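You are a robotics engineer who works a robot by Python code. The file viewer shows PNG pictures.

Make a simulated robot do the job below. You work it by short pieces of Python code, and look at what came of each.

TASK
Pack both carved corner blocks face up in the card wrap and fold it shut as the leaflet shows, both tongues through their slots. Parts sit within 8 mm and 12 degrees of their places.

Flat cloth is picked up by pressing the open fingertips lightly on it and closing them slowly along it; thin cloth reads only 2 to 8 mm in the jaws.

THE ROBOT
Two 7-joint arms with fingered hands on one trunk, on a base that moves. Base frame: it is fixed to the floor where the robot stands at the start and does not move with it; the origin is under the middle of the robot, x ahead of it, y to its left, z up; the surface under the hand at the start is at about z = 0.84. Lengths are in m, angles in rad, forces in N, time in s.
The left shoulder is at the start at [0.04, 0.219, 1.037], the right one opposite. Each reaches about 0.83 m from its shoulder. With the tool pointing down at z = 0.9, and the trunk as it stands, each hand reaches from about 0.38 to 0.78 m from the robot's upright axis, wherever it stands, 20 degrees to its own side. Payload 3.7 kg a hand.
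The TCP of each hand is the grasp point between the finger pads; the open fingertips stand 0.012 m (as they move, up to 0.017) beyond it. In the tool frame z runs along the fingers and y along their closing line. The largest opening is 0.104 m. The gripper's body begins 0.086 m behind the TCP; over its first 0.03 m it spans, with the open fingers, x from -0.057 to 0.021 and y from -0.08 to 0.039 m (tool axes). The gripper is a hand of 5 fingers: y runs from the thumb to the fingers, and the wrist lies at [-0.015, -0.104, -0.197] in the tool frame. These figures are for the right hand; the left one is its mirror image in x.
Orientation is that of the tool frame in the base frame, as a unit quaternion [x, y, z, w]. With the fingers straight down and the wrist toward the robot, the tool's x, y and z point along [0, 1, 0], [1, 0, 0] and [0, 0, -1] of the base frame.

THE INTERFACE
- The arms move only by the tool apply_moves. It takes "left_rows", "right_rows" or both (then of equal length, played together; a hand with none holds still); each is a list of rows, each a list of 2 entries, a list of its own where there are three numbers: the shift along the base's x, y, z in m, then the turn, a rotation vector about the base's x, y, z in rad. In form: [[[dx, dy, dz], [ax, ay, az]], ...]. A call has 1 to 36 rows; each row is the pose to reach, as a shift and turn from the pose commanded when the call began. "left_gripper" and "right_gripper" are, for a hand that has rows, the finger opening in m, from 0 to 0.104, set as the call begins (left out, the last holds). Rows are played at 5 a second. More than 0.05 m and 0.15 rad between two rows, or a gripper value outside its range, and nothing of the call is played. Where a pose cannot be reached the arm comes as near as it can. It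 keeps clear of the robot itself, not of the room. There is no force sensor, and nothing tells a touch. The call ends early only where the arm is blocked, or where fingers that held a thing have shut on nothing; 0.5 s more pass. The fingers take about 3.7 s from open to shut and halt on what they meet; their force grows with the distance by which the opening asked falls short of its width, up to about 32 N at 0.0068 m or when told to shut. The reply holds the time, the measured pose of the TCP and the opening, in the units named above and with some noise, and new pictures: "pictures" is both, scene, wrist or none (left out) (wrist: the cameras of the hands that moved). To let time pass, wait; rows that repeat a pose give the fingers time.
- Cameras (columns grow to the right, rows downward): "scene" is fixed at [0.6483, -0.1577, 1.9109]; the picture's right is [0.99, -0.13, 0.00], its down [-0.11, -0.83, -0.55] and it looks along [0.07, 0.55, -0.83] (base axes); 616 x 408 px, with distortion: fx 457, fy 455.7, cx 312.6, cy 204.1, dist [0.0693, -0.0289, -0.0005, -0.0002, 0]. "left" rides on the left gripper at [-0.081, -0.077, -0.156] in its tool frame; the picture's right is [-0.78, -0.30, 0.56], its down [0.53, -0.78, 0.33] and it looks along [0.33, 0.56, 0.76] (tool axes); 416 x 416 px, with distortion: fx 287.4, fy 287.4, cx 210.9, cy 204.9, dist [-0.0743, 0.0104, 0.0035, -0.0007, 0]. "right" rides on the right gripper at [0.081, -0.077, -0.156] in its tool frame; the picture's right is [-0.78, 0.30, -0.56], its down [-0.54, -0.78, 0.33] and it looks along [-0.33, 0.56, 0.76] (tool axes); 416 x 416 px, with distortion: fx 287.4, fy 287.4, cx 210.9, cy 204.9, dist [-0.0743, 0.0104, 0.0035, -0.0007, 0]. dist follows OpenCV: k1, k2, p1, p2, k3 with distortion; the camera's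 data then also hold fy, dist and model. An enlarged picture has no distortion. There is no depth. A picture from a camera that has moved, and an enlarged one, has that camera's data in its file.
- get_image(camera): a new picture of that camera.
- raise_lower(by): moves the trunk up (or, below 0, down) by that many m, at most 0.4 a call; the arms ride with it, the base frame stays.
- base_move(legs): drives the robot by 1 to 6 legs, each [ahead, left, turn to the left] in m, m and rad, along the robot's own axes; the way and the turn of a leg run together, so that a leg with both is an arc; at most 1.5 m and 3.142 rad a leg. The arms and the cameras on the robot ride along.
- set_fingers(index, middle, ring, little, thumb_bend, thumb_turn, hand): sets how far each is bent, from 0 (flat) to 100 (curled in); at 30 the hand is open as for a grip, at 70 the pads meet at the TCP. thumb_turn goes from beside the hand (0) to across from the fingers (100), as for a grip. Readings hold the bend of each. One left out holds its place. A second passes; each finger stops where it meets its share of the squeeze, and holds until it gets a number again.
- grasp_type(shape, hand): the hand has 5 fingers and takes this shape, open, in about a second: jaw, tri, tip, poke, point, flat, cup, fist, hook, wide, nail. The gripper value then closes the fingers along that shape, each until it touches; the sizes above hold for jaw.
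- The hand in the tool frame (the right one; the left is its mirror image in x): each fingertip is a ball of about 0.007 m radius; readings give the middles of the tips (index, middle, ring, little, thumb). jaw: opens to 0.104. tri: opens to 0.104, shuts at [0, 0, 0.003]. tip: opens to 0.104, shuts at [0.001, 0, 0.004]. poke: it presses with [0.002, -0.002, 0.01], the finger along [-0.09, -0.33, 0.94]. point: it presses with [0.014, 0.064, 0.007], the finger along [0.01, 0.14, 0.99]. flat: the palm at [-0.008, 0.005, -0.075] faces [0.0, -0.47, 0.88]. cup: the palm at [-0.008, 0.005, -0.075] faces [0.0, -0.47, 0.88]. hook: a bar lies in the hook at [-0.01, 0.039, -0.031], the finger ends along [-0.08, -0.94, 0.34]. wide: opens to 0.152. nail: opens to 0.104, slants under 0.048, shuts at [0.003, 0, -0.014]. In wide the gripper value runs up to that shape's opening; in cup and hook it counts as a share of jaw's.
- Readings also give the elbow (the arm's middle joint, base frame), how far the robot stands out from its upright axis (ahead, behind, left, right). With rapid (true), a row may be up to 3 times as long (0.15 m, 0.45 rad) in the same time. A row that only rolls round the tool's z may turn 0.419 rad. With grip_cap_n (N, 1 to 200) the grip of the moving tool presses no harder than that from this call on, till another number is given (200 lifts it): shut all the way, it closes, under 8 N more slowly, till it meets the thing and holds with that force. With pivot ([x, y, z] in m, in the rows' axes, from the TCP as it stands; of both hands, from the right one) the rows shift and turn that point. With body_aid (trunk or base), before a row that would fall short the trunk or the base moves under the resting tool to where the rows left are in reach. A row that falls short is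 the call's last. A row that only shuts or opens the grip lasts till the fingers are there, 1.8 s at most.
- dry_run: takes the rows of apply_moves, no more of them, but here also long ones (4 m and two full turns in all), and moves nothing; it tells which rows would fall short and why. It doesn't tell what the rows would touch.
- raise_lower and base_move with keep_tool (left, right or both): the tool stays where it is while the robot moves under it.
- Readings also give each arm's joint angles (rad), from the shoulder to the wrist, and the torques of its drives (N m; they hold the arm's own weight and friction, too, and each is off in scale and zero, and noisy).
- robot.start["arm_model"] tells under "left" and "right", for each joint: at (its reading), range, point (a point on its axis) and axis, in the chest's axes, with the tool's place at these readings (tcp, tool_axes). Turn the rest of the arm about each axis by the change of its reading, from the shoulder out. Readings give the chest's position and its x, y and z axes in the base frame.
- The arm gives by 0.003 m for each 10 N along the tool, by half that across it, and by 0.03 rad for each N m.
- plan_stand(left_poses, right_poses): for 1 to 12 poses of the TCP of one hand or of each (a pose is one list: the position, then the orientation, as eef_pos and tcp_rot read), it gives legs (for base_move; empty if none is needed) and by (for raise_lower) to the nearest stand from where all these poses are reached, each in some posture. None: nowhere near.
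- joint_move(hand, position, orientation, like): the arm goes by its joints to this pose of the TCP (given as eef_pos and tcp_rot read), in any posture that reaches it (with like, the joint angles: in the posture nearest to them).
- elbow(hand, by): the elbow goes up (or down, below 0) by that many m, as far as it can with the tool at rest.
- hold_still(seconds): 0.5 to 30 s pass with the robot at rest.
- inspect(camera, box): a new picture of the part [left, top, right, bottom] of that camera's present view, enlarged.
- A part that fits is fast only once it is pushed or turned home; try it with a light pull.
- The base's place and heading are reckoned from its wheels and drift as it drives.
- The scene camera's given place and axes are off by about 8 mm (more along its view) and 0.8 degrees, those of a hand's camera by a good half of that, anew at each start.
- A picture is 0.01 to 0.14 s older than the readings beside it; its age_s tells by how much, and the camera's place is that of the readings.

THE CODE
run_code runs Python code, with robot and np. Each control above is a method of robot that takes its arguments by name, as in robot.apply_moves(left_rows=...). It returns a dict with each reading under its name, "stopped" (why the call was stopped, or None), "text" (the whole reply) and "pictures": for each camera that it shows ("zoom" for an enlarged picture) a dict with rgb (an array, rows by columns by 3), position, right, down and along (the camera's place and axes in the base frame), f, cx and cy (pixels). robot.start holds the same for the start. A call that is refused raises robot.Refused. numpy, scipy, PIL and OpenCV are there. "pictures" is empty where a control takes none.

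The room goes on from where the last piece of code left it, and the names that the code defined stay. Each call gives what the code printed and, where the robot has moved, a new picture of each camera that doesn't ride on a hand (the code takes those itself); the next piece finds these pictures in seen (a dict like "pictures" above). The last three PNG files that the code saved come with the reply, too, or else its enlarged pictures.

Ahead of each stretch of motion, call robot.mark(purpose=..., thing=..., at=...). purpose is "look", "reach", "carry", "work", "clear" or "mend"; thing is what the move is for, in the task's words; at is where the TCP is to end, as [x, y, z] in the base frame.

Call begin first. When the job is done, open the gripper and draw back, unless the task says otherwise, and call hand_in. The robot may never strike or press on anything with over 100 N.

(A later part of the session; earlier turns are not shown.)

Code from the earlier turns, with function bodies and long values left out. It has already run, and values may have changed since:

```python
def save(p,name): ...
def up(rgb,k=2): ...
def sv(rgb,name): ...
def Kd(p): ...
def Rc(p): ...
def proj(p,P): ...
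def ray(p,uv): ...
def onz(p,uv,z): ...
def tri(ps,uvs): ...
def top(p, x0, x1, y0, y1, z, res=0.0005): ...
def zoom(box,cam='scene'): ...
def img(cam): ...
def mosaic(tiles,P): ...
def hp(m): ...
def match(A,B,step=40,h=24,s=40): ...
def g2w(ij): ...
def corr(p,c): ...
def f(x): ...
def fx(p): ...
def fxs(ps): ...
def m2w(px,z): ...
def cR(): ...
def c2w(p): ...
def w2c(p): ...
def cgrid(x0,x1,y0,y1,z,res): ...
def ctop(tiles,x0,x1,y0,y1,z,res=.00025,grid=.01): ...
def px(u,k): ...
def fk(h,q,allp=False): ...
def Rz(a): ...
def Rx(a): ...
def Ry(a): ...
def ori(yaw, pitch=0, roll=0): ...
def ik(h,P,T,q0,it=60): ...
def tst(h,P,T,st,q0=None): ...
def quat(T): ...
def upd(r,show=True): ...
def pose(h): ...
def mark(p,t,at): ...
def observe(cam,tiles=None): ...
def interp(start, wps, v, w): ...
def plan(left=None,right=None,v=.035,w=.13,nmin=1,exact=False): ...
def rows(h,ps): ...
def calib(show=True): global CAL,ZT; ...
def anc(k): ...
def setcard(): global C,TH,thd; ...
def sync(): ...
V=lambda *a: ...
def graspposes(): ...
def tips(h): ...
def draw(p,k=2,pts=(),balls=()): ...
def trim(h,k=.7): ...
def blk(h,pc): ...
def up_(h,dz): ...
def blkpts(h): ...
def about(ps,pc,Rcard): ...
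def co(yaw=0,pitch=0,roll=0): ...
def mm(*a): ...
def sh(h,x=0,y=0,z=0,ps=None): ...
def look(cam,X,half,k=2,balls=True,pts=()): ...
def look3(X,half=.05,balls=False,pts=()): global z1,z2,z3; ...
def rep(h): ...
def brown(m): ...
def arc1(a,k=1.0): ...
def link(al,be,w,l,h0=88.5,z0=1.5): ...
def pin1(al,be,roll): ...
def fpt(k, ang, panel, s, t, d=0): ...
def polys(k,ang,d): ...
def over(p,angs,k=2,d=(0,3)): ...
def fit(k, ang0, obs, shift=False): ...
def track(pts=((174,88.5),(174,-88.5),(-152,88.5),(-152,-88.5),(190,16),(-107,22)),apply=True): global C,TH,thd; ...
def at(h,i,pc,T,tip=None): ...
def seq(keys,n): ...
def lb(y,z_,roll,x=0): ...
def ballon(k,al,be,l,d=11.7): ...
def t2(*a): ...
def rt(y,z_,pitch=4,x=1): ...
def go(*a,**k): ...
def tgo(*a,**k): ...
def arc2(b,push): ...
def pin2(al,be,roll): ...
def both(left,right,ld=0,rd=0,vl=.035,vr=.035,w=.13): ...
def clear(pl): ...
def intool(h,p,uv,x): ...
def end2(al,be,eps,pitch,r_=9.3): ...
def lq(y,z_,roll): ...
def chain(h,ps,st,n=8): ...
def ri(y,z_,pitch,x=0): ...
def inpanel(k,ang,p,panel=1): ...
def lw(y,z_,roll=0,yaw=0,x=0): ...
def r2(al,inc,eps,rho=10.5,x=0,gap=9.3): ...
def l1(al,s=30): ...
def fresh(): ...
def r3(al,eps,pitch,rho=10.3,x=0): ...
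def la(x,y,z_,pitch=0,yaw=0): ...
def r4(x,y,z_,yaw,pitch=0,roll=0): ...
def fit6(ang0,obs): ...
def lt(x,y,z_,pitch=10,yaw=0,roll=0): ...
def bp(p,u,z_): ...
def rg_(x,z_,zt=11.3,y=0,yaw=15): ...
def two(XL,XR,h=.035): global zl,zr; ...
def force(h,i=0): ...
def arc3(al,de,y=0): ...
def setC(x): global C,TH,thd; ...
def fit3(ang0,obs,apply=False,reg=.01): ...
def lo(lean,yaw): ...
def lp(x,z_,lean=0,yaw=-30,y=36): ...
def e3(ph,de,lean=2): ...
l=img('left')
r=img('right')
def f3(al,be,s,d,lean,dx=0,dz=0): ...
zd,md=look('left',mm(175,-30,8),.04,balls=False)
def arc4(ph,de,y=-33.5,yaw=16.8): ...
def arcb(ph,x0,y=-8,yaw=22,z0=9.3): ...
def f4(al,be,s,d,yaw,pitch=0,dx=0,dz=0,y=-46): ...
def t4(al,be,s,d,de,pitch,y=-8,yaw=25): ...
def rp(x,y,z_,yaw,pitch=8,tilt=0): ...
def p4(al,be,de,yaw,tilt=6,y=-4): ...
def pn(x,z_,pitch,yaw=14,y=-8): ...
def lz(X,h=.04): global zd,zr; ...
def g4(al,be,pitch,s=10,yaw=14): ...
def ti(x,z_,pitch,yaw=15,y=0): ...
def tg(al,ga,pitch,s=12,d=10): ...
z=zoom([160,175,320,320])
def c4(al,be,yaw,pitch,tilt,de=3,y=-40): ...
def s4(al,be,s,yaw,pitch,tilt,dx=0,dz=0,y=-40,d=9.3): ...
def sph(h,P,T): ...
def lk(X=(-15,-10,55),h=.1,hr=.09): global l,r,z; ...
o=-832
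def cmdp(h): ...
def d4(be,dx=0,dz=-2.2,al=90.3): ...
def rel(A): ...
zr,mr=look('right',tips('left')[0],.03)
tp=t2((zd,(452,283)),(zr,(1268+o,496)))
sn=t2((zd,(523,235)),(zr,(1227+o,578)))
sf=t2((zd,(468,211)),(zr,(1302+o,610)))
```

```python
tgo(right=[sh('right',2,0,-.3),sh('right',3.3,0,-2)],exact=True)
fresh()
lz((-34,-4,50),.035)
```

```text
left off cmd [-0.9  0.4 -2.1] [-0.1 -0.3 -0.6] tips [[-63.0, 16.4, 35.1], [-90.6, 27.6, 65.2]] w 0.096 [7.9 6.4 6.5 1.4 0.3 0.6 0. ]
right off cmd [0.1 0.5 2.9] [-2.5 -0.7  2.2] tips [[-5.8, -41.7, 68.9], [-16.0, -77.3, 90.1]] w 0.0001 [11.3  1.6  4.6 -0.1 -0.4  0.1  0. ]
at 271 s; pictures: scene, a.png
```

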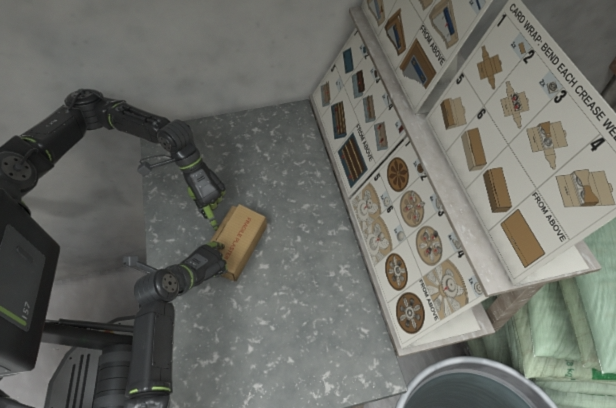

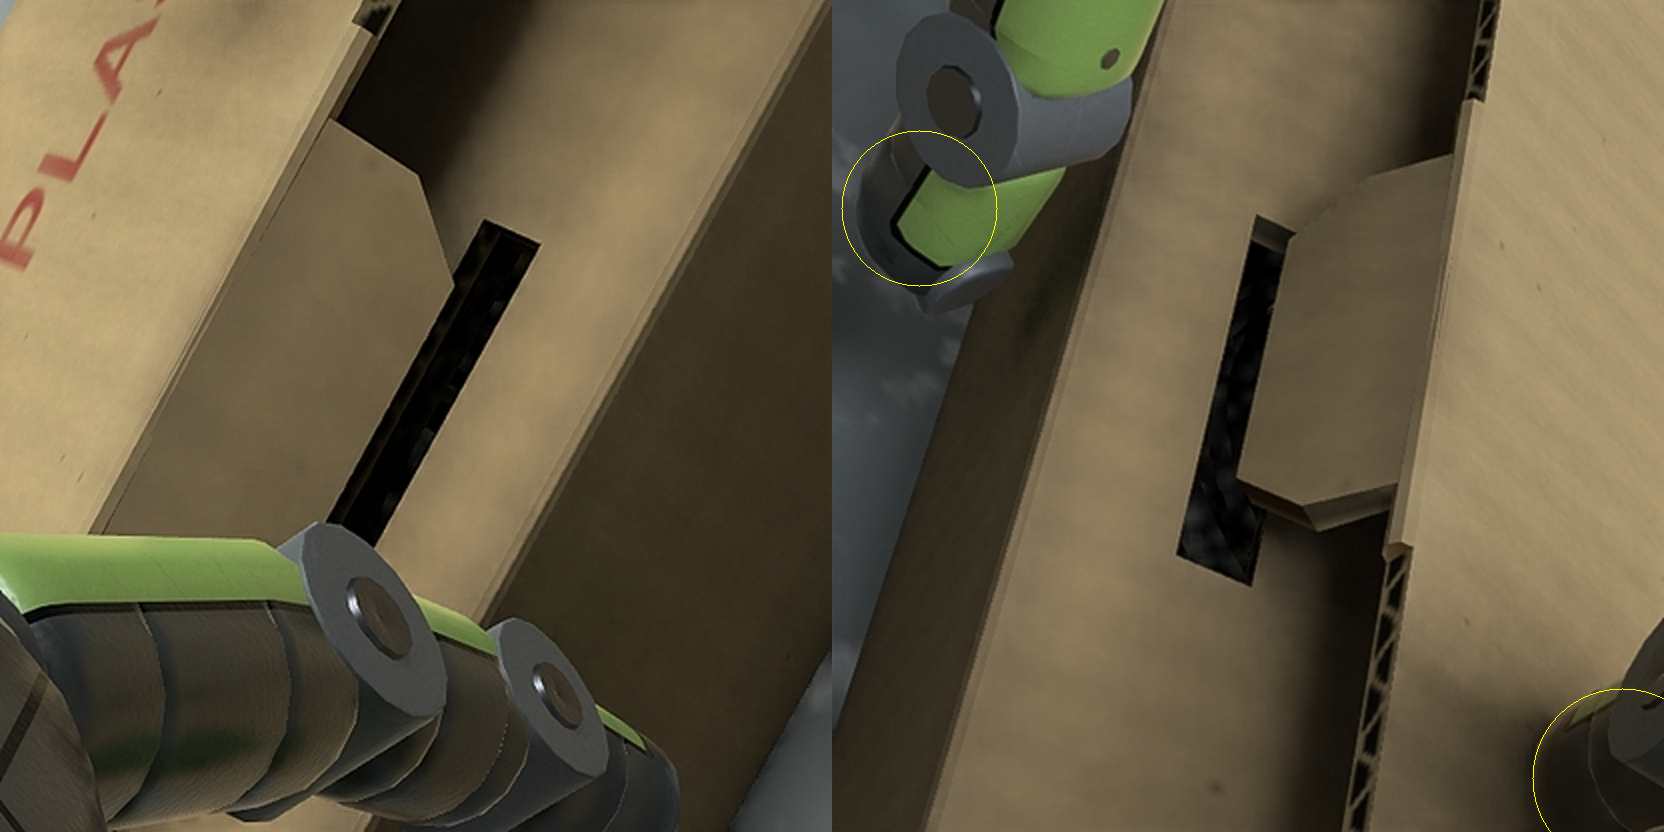

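```python
tp=t2((zd,(455,285)),(zr,(1236+o,478))); sn=t2((zd,(542,244)),(zr,(1176+o,554))); sf=t2((zd,(485,219)),(zr,(1252+o,587))); print(tp,sn,sf)
if 1.3<tp[0][0]-sn[0][0]<4:
    tgo(right=[sh('right',-.2,0,-2.5),sh('right',-.5,0,-5),sh('right',-1,0,-7)],exact=True)
    fresh(); rep('right')
    lz((-34,-4,50),.035)
```

```text
(array([-35.4, -15.4,  54. ]), array([0.8, 0.8])) (array([-37.4, -22.3,  49.6]), array([0.7, 0.7])) (array([-30.7, -22.4,  50.6]), array([0.7, 0.7]))
  err right [0.1 0.9 5.1] 0.017
left off cmd [-0.7  0.3 -2.1] [ 0.1 -0.3 -0.7] tips [[-62.9, 16.4, 35.1], [-90.5, 27.6, 65.1]] w 0.096 [7.4 6.8 6.3 1.8 0.2 0.6 0.1]
right off cmd [-0.3  0.8  5.1] [-1.2  1.2  2.8] tips [[-6.2, -40.6, 63.4], [-16.5, -76.2, 84.6]] w 0.0959 [11.1  0.2  4.  -0.1 -0.2  0.3  0. ]
right tool [[14.0, 63.3, -0.4], [18.3, 30.2, -27.0]] card [[-6.2, -40.6, 63.4], [-16.5, -76.2, 84.6]] [29.0, 100.0, 100.0, 100.0, 98.0, 87.0] 0.0959 [11.11  0.23  4.01 -0.11 -0.24  0.26  0.03]
at 272 s; pictures: scene, a.png
```

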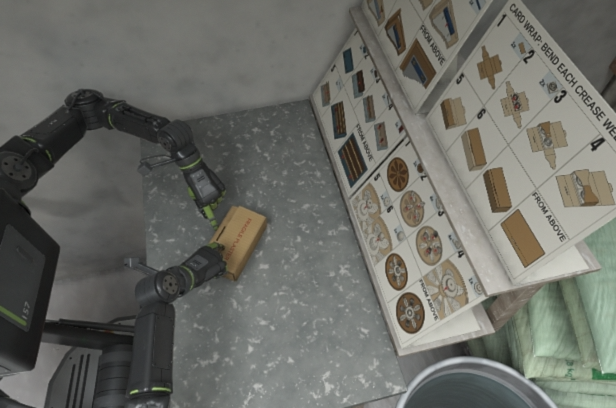

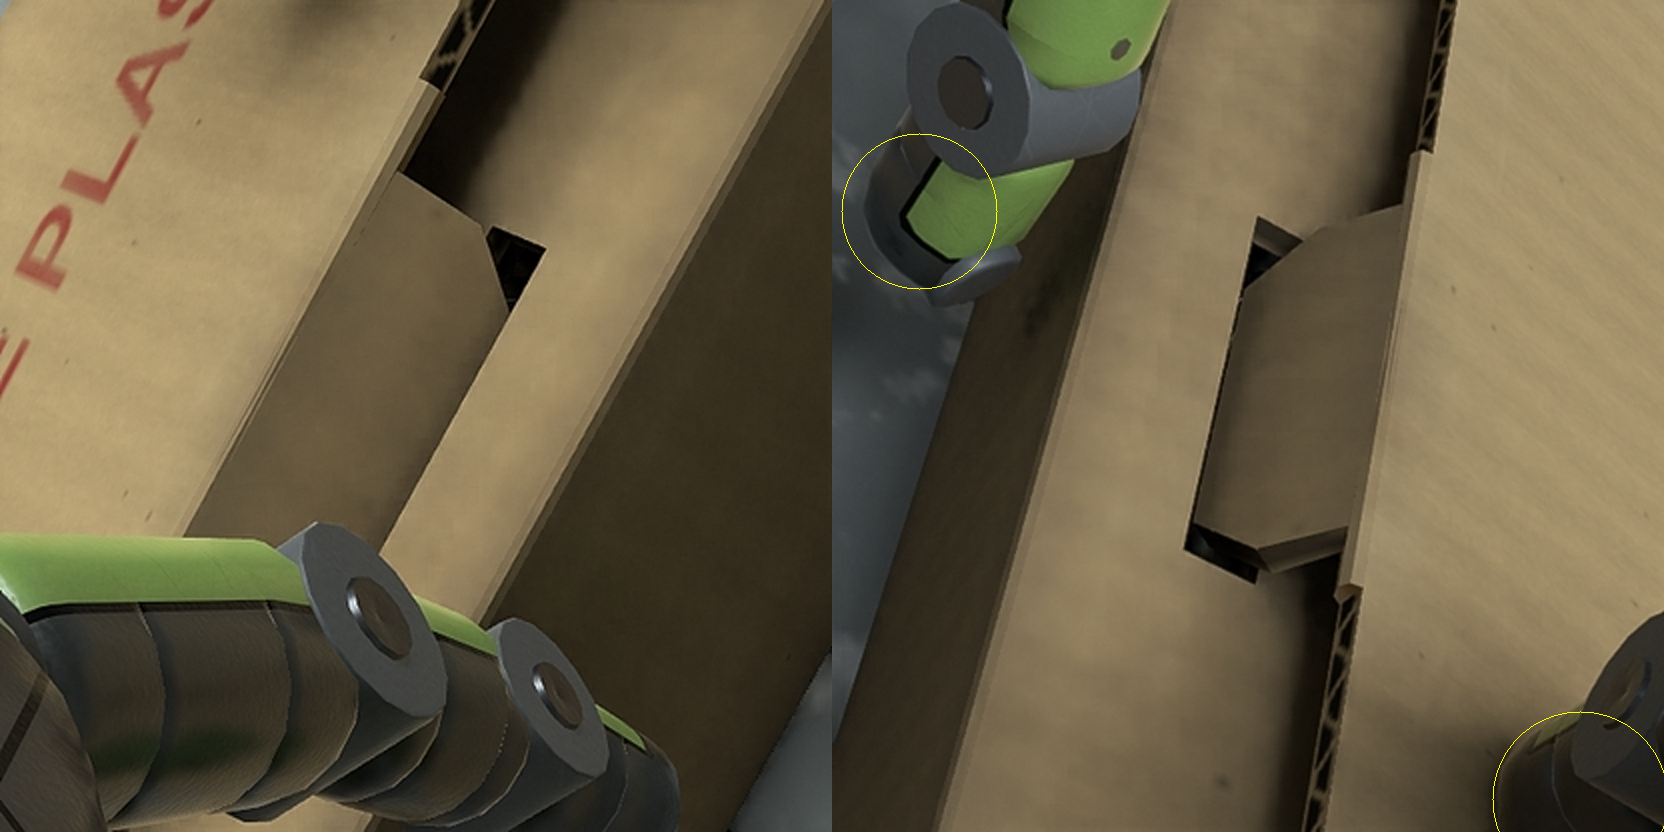

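```python
mark('work','tongue of flap 4 into the slot of flap 3',d4(89)[0])
tgo(right=[sh('right',-.6,0,-2.3),sh('right',-1.7,0,-4.6)],left=[sh('left',1),sh('left',2.5)],exact=True)
fresh(); rep('right')
lk((-15,-20,45),.095,.085)
zr,mr=look('right',mm(-34,-4,50),.035); zd,md=look('left',mm(-34,-4,50),.035,balls=False); sv(np.hstack([md,mr]),'b.png')
```

```text
err right [ 1.1 -0.2  4.1] 0.02
left off cmd [ 2.   0.2 -0. ] [ 0.9 -0.  -2.2] tips [[-58.6, 16.5, 35.3], [-86.1, 27.7, 65.4]] w 0.096 [7.7 6.9 6.  2.1 0.3 0.7 0.1]
right off cmd [1.  0.4 4.1] [-1.3  1.5  3.1] tips [[-6.0, -41.3, 57.4], [-17.6, -76.4, 79.7]] w 0.0959 [10.   0.6  3.5  0.6  0.   0.4  0.1]
right tool [[12.8, 62.8, 0.8], [18.3, 30.2, -27.0]] card [[-6.0, -41.3, 57.4], [-17.6, -76.4, 79.7]] [29.0, 100.0, 100.0, 100.0, 98.0, 87.0] 0.0959 [10.05  0.6   3.47  0.64  0.    0.37  0.09]
at 273 s; pictures: scene, a.png, c.png, b.png
```

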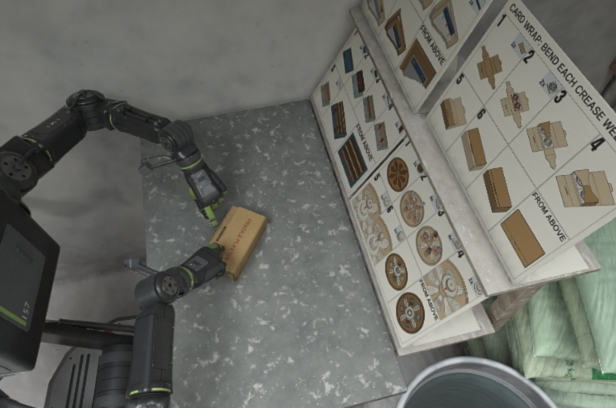

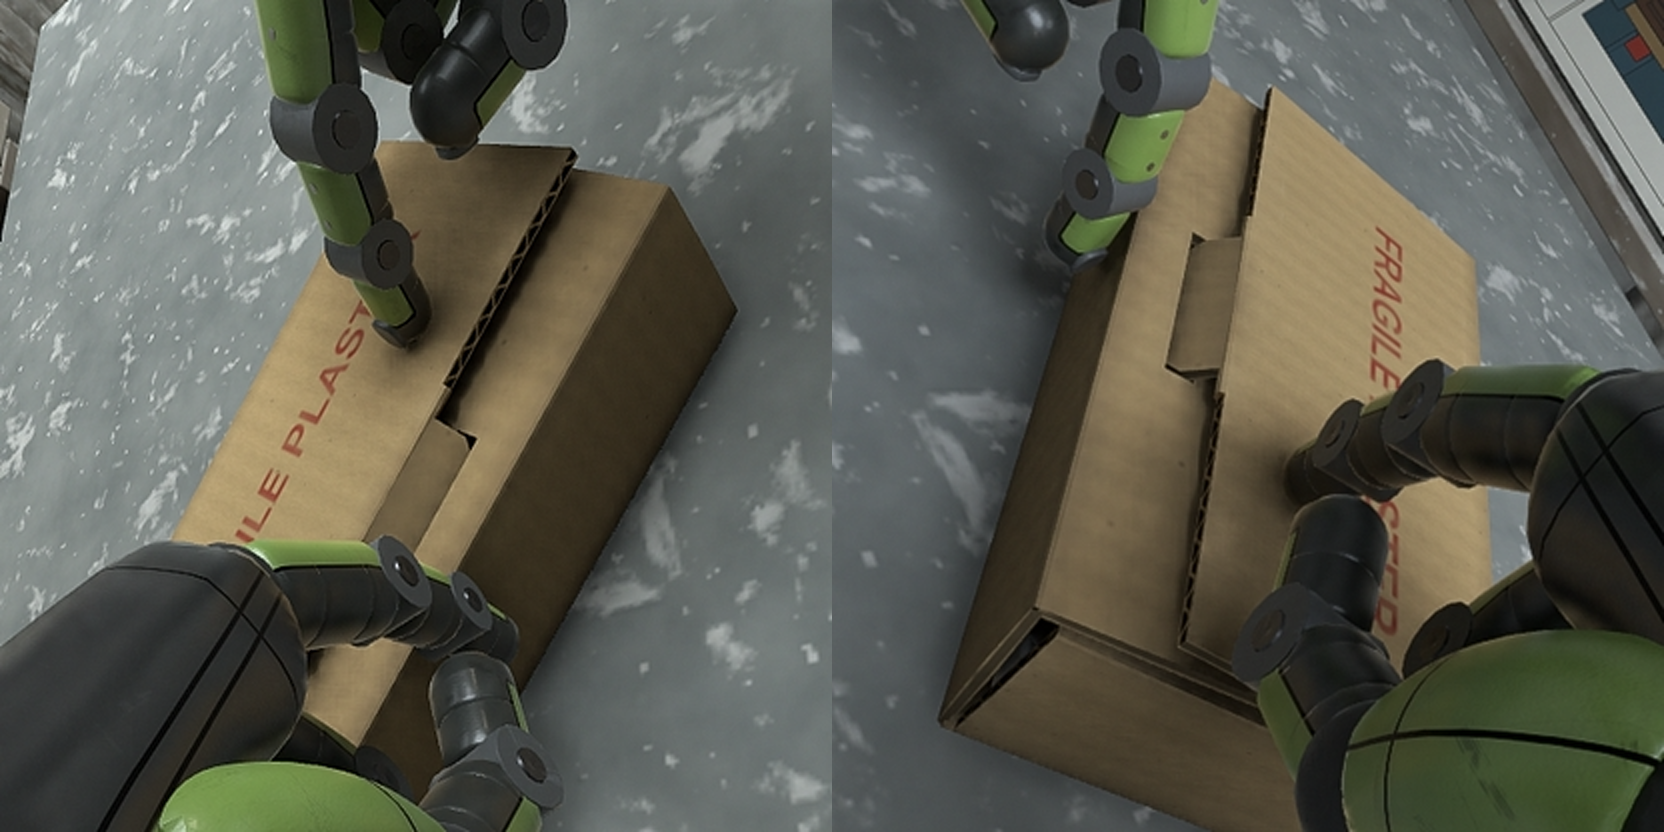

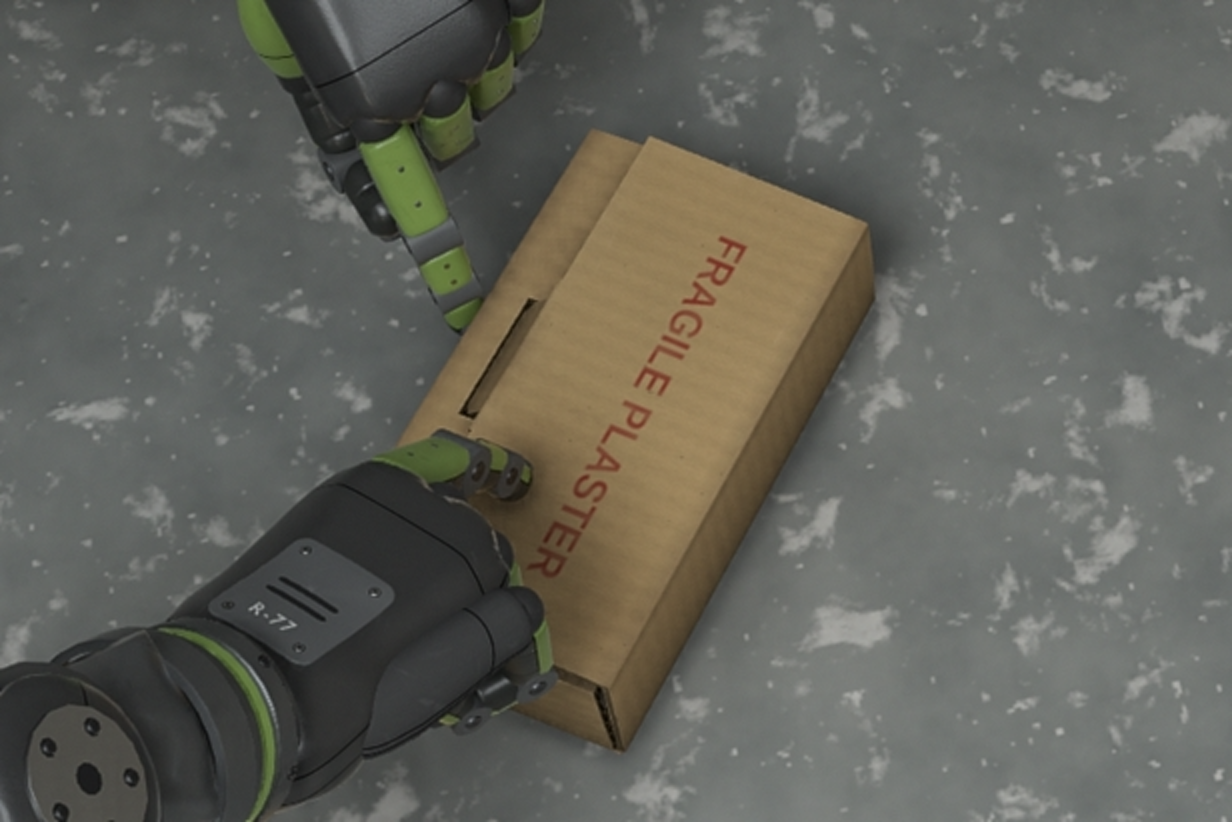

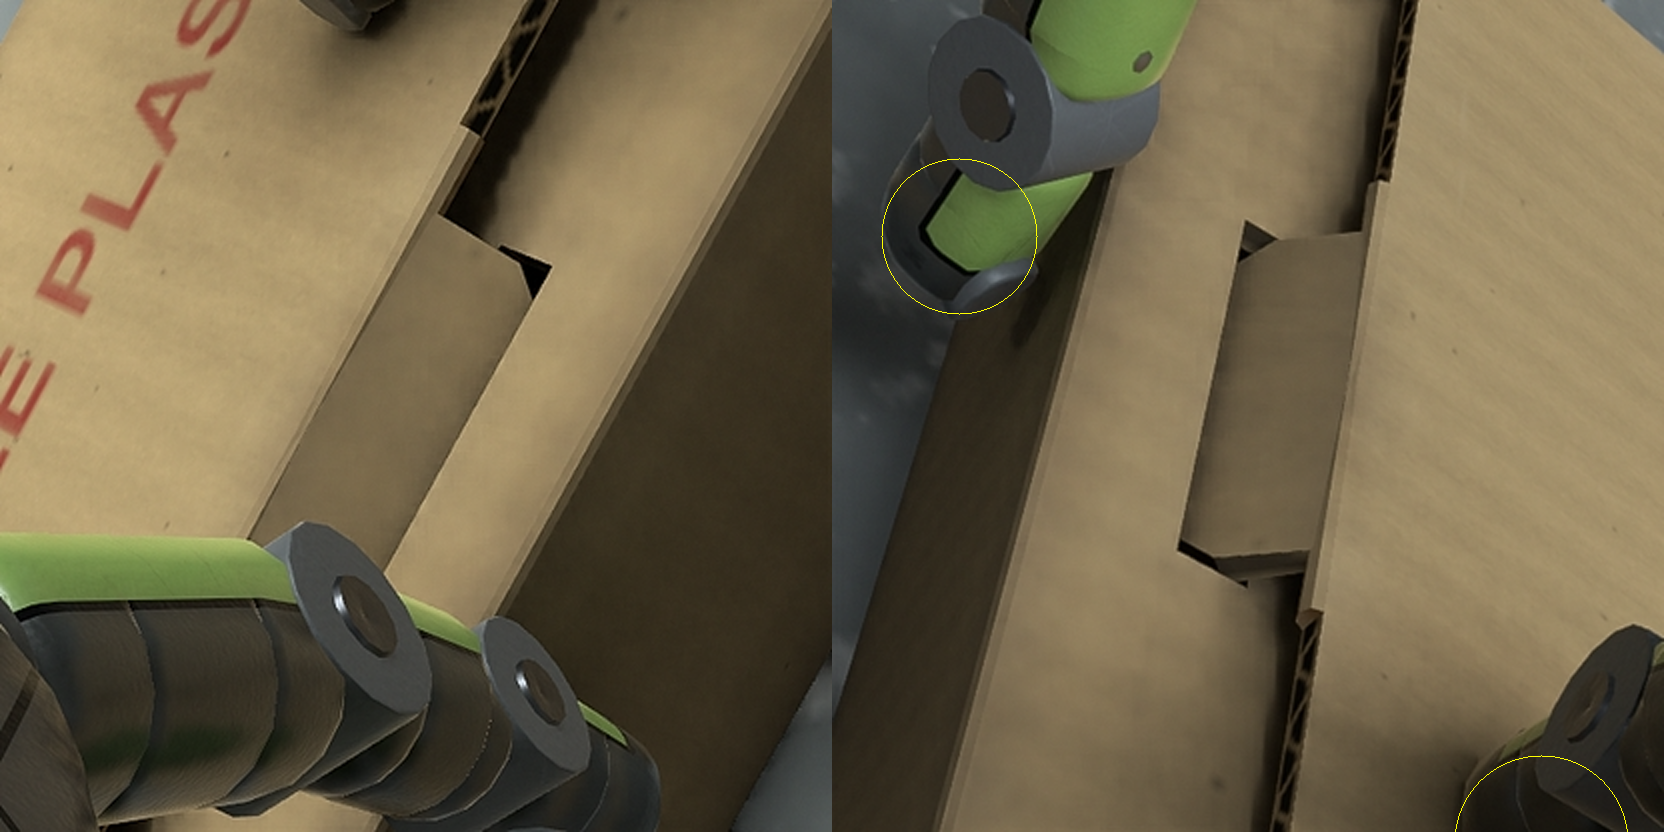

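```python
A=fit3({3:[87,90],4:[85,90,60]},[(l,(666,185),3,1,-.5,-88.5,3),(l,(738,312),3,0,0,-88.5,3),(zd,(553,266),3,1,12.5,-22.7,3),(zd,(501,244),3,1,19.5,-22.7,3),
 (zr,(1177+o,550),3,1,12.5,-22.7,3),(zr,(1247+o,588),3,1,19.5,-22.7,3),(zr,(1245+o,220),3,1,12.5,22.7,3),(r,(1036+o,607),3,1,-.5,-88.5,3),(r,(937+o,720),3,0,0,-88.5,3),(z,(625,753),4,0,0,-88.5,3),(z,(875,299),4,0,0,88.5,3),(z,(594,128),3,1,-.5,88.5,3),
 (z,(649,136),4,1,78.2,88.5,3),(r,(1272+o,86),4,1,78.2,88.5,3),(l,(571,148),4,1,78.2,-88.5,3),(z,(867,224),4,1,-.5,88.5,3),(z,(607,687),4,1,-.5,-88.5,3),(r,(1187+o,641),4,1,78.2,-88.5,3),
 (zd,(519,262),4,2,8,-22.1,3),(zr,(1213+o,557),4,2,8,-22.1,3),(zr,(1282+o,239),4,2,8,22.1,3)],True)
print('L',inpanel(3,A[3],w2c(tips('left')[0])*1000,0),cmdp('left'),'R',inpanel(4,A[4],w2c(tips('right')[0])*1000),cmdp('right')); rel(A)
```

```text
{3: array([85.9, 90.7]), 4: array([87.1, 89.9, 49.7])} base [ 1.2  1.  -1.1] res [ 1.1 -0.1  0.7 -0.5  0.1  0.3 -0.1  0.3  0.4  0.2  0.6  0.2  0.4  0.4  0.3  0.   0.1  0.1  0.1 -0.5  0.6 -0.3 -0.9 -0.5  0.3 -0.2  0.6  0.4  1.1
 -0.1  0.  -0.9 -0.5 -0.6  0.   0.3  0.  -0.2  0.7  0.   0.1 -0. ]
off start [14.2 23.   0. ] thd -29.9
L [34.6 14.4 11.9] [-58.4  12.9  38.6] R [ 56.9 -42.4   6.3] [ -6.9 -41.6  55. ]
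tongue tip in top3 [10.5  0.  -1. ] [12.5  0.  -3.2] edge3 in top4 [40.3  0.   0.4] hinge of tongue in top3 [22.4  0.   6.8] crease3 [-50.5   0.   45.6]
at 273 s; pictures: none, as the robot has not moved
```

```python
tgo(left=[sh('left',0,-14,0),sh('left',3,-18,0),sh('left',6,-18,.3),sh('left',8.5,-18,.5)],right=[sh('right',-1),sh('right',-2.5),sh('right',-4),sh('right',-5.5)],exact=True)
fresh(); rep('right'); rep('left')
def lk2():
    global zr,zd
    lk((-15,-20,45),.095,.085)
    zr,mr=look('right',mm(-34,-4,50),.035,balls=False); zd,md=look('left',mm(-34,-20,50),.035,balls=False); sv(np.hstack([md,mr]),'b.png')
lk2()
```

```text
left off cmd [-0.1  0.2 -1.2] [ 0.1 -0.6 -3.1] tips [[-56.4, -1.9, 34.0], [-80.8, 6.6, 64.9]] w 0.096 [9.1 5.4 6.9 1.8 0.2 1.2 0.2]
right off cmd [ 1.4 -0.3  3.4] [0.8 1.7 2.6] tips [[-10.2, -43.4, 56.4], [-21.4, -77.7, 79.0]] w 0.0 [10.7 -1.4  4.2  1.6  0.2 -0.3  0.1]
right tool [[12.6, 62.0, 0.8], [18.3, 30.2, -27.0]] card [[-10.2, -43.4, 56.4], [-21.4, -77.7, 79.0]] [29.0, 100.0, 100.0, 100.0, 98.0, 87.0] 0.0 [10.68 -1.4   4.23  1.59  0.15 -0.28  0.08]
left tool [[-14.4, 57.8, 1.6], [-18.1, 29.5, -26.8]] card [[-56.4, -1.9, 34.0], [-80.8, 6.6, 64.9]] [32.0, 100.0, 100.0, 100.0, 98.0, 87.0] 0.096 [9.08 5.35 6.87 1.76 0.15 1.24 0.2 ]
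at 274 s; pictures: scene, a.png, c.png, b.png
```

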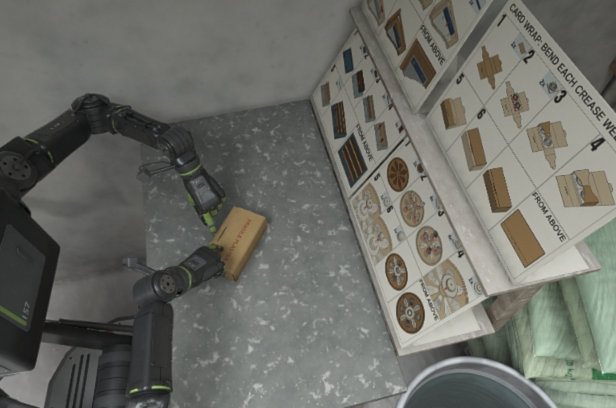

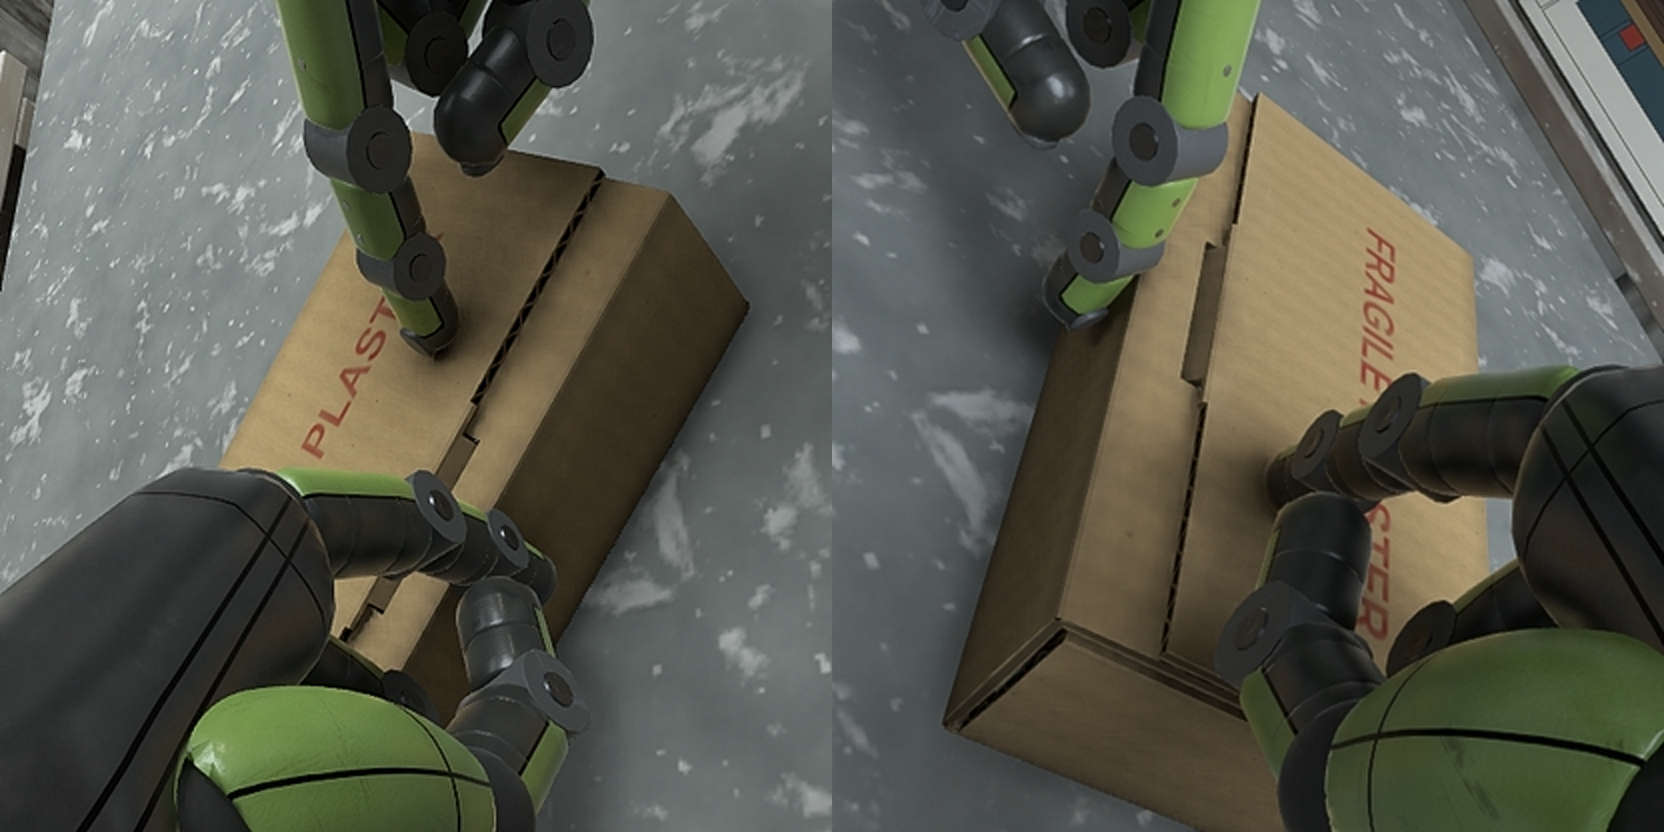

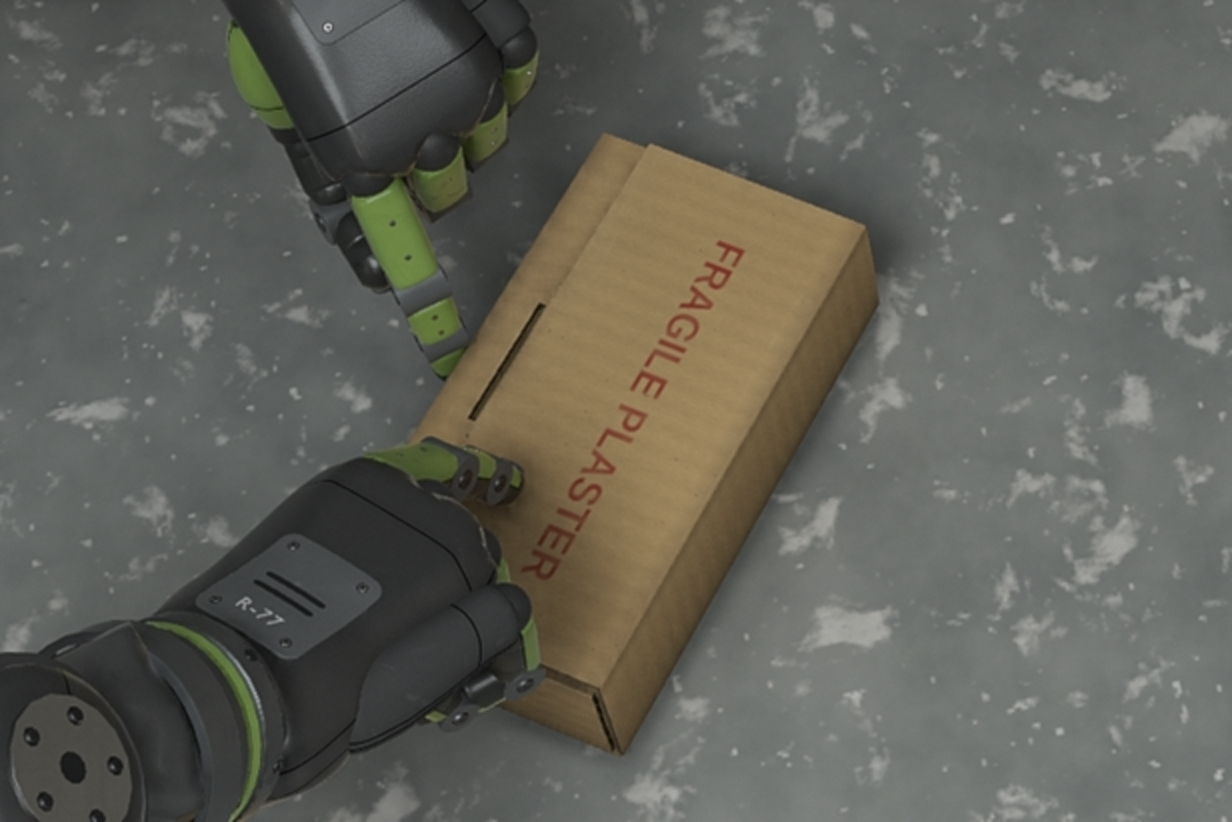

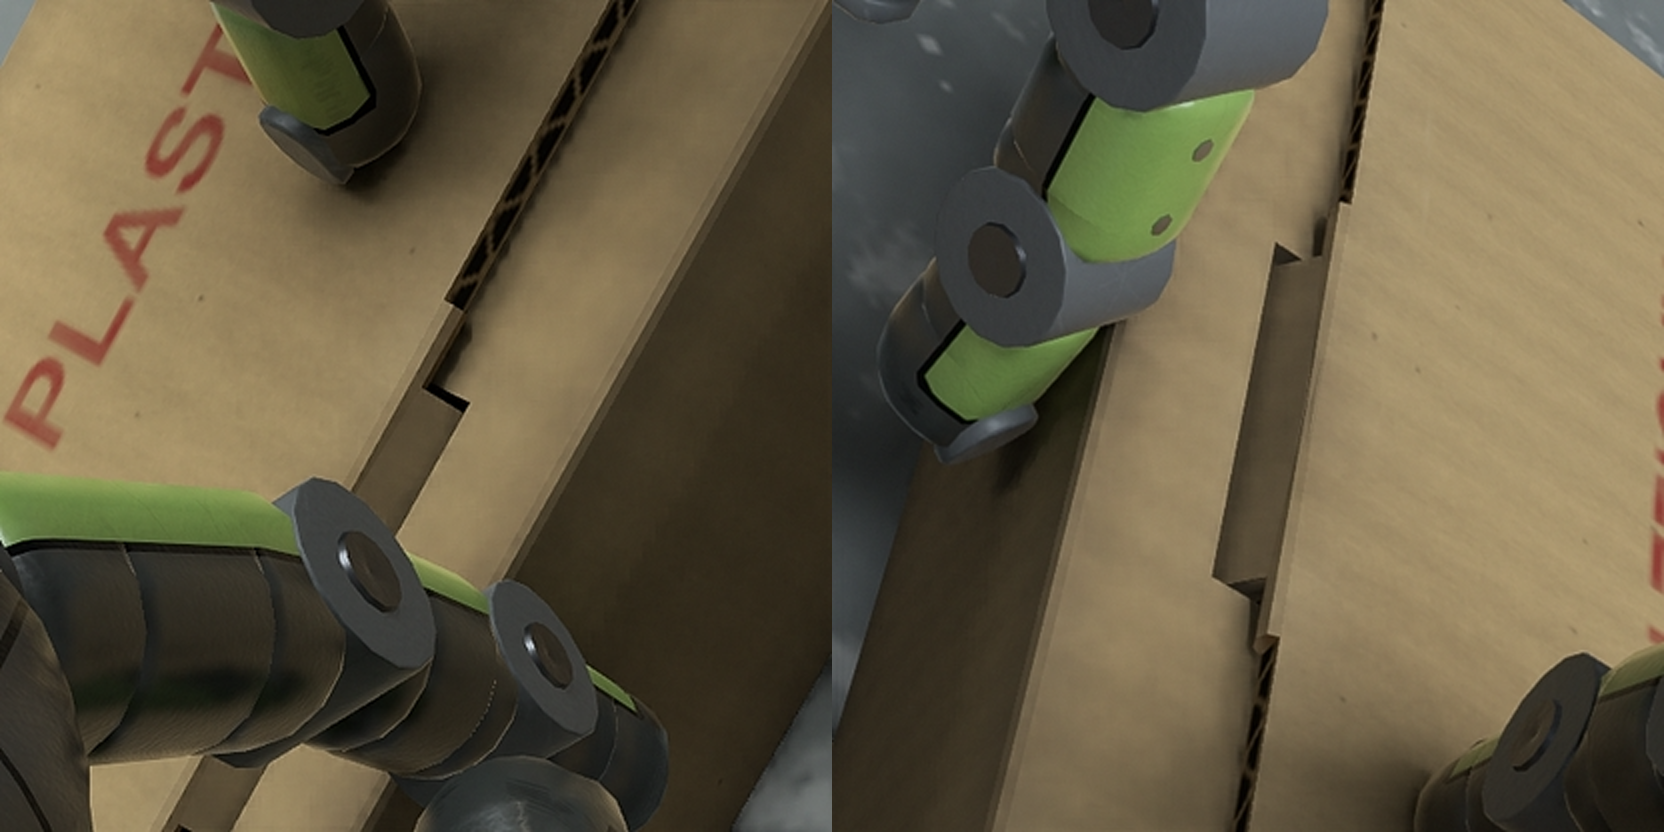

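```python
A=fit3({3:[88,90],4:[89,91,55]},[(l,(667,192),3,1,-.5,-88.5,3),(l,(750,304),3,0,0,-88.5,3),(zd,(471,403),3,1,12.5,-22.7,3),
 (zr,(1212+o,576),3,1,12.5,-22.7,3),(zr,(1277+o,243),3,1,12.5,22.7,3),(r,(1058+o,617),3,1,-.5,-88.5,3),(r,(943+o,721),3,0,0,-88.5,3),(z,(624,755),4,0,0,-88.5,3),(z,(879,302),4,0,0,88.5,3),(z,(606,133),3,1,-.5,88.5,3),
 (z,(649,143),4,1,78.2,88.5,3),(r,(1258+o,93),4,1,78.2,88.5,3),(l,(599,167),4,1,78.2,-88.5,3),(z,(864,225),4,1,-.5,88.5,3),(z,(601,686),4,1,-.5,-88.5,3),(r,(1168+o,646),4,1,78.2,-88.5,3)],True)
rel(A)
print('tongue base outer corner',t2((zd,(422,389)),(zr,(1266+o,577))),'slot',t2((zd,(471,403)),(zr,(1212+o,576))),'lip',t2((zd,(444,299)),(zr,(1280+o,636))))
# tongue's side edge (outer face, Y=-22.1) seen in both cameras: intersect with the plane of that side
def onY(p,u,y):
    q=fx(p); v=ray(q,[px(u,2)])[0]@cR(); P=w2c(q['position'])*1000; return np.round(P+(y-P[1])/v[1]*v,1)
y0=t2((zd,(422,389)),(zr,(1266+o,577)))[0][1]
a,b=onY(zr,(1266+o,577),y0),onY(zr,(1226+o,583),y0); print(a,b,np.degrees(np.arctan2(a[2]-b[2],a[0]-b[0])))
zq,mq=look('right',mm(-32,-22,47),.012,balls=False); zp,mp=look('right',mm(-32,22,47),.012,balls=False); sv(np.hstack([mq,mp]),'a.png')
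```

```text
{3: array([89.4, 86.2]), 4: array([89.8, 89.8, 55. ])} base [ 1.2 -0.4 -0.6] res [-0.2 -0.2 -0.2  0.6 -1.7  0.1 -0.3  0.3 -0.5  0.4 -0.5  0.7 -1.4  0.9  0.2 -0.3  0.8  0.1 -0.6 -0.7  0.5 -0.6 -0.1 -0.  -0.7 -0.5  0.4 -0.6 -0.9
 -0.2 -0.6  1.3]
off start [15.1 22.   0. ] thd -30.6
tongue tip in top3 [ 6.4  0.  -6. ] [ 8.8  0.  -7.9] edge3 in top4 [35.4  0.   3.4] hinge of tongue in top3 [17.2  0.   3.2] crease3 [-47.8   0.   45.7]
tongue base outer corner (array([-32.3, -22.3,  50.4]), array([1., 1.])) slot (array([-36.2, -23.3,  48.3]), array([1., 1.])) lip (array([-31. , -29.9,  52.1]), array([1., 1.]))
[-31.8 -22.3  51.2] [-33.9 -22.3  48.5] 52.12501634890186
at 274 s; pictures: a.png
```

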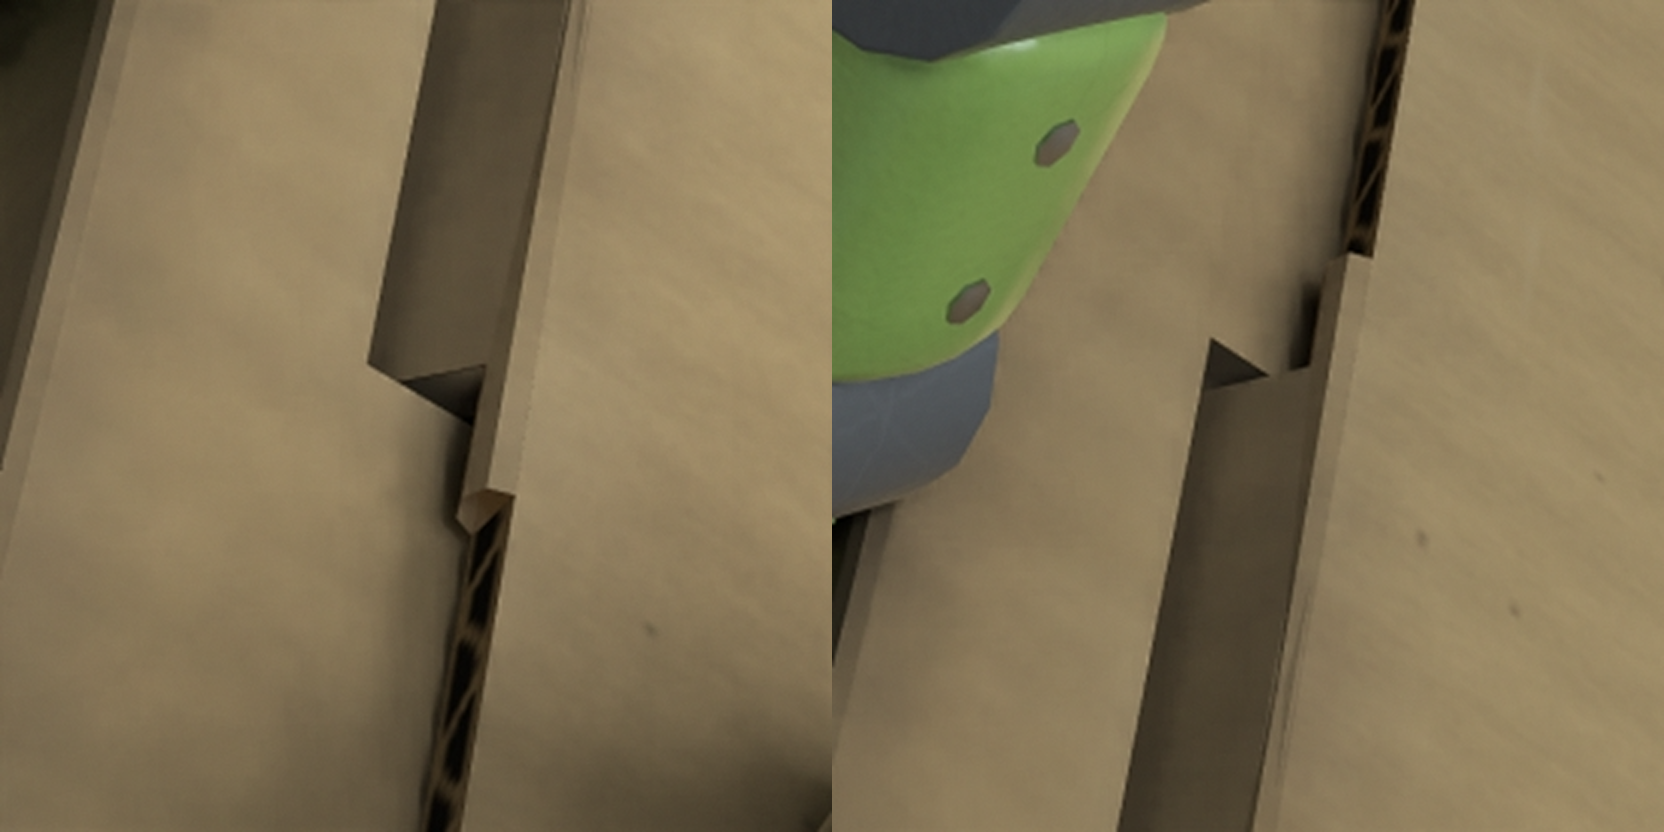

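```python
print('start yaw?',[ (k,globals()[k]) for k in ('TH0','thd0') if k in globals()])
tgo(left=[sh('left',1.5),sh('left',4),sh('left',6.5)],right=[sh('right',-.5,0,-2.5),sh('right',-2,0,-3),sh('right',-3.5,0,-3)],exact=True)
fresh(); rep('right'); rep('left')
lk((-15,-20,45),.095,.085)
zq,mq=look('right',mm(-32,-22,47),.012,balls=False); zp,mp=look('left',mm(-32,-22,47),.012,balls=False); sv(np.hstack([mq,mp]),'b.png')
```

```text
start yaw? [('TH0', np.float64(-0.4603085848405979))]
  err right [ 1.3 -1.4  4.5] 0.023
left off cmd [-2.4  0.2 -0.8] [-0.7  1.1 -2.2] tips [[-50.1, -1.5, 35.3], [-77.2, 7.0, 65.4]] w 0.096 [9.6 4.2 6.4 2.3 0.3 1.8 0.3]
right off cmd [ 1.8 -0.5  4.5] [1.1 0.7 2.3] tips [[-13.4, -43.0, 55.4], [-24.9, -78.4, 76.6]] w 0.096 [ 8.9 -2.2  3.2  2.4  0.6 -0.6  0. ]
right tool [[12.3, 63.0, -0.2], [18.3, 30.2, -27.0]] card [[-13.4, -43.0, 55.4], [-24.9, -78.4, 76.6]] [29.0, 100.0, 100.0, 100.0, 98.0, 87.0] 0.096 [ 8.94 -2.15  3.21  2.38  0.56 -0.65  0.01]
left tool [[-13.2, 60.1, 0.6], [-18.1, 29.5, -26.8]] card [[-50.1, -1.5, 35.3], [-77.2, 7.0, 65.4]] [31.0, 100.0, 100.0, 100.0, 98.0, 87.0] 0.096 [9.62 4.23 6.4  2.27 0.29 1.82 0.33]
at 275 s; pictures: scene, a.png, c.png, b.png
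```

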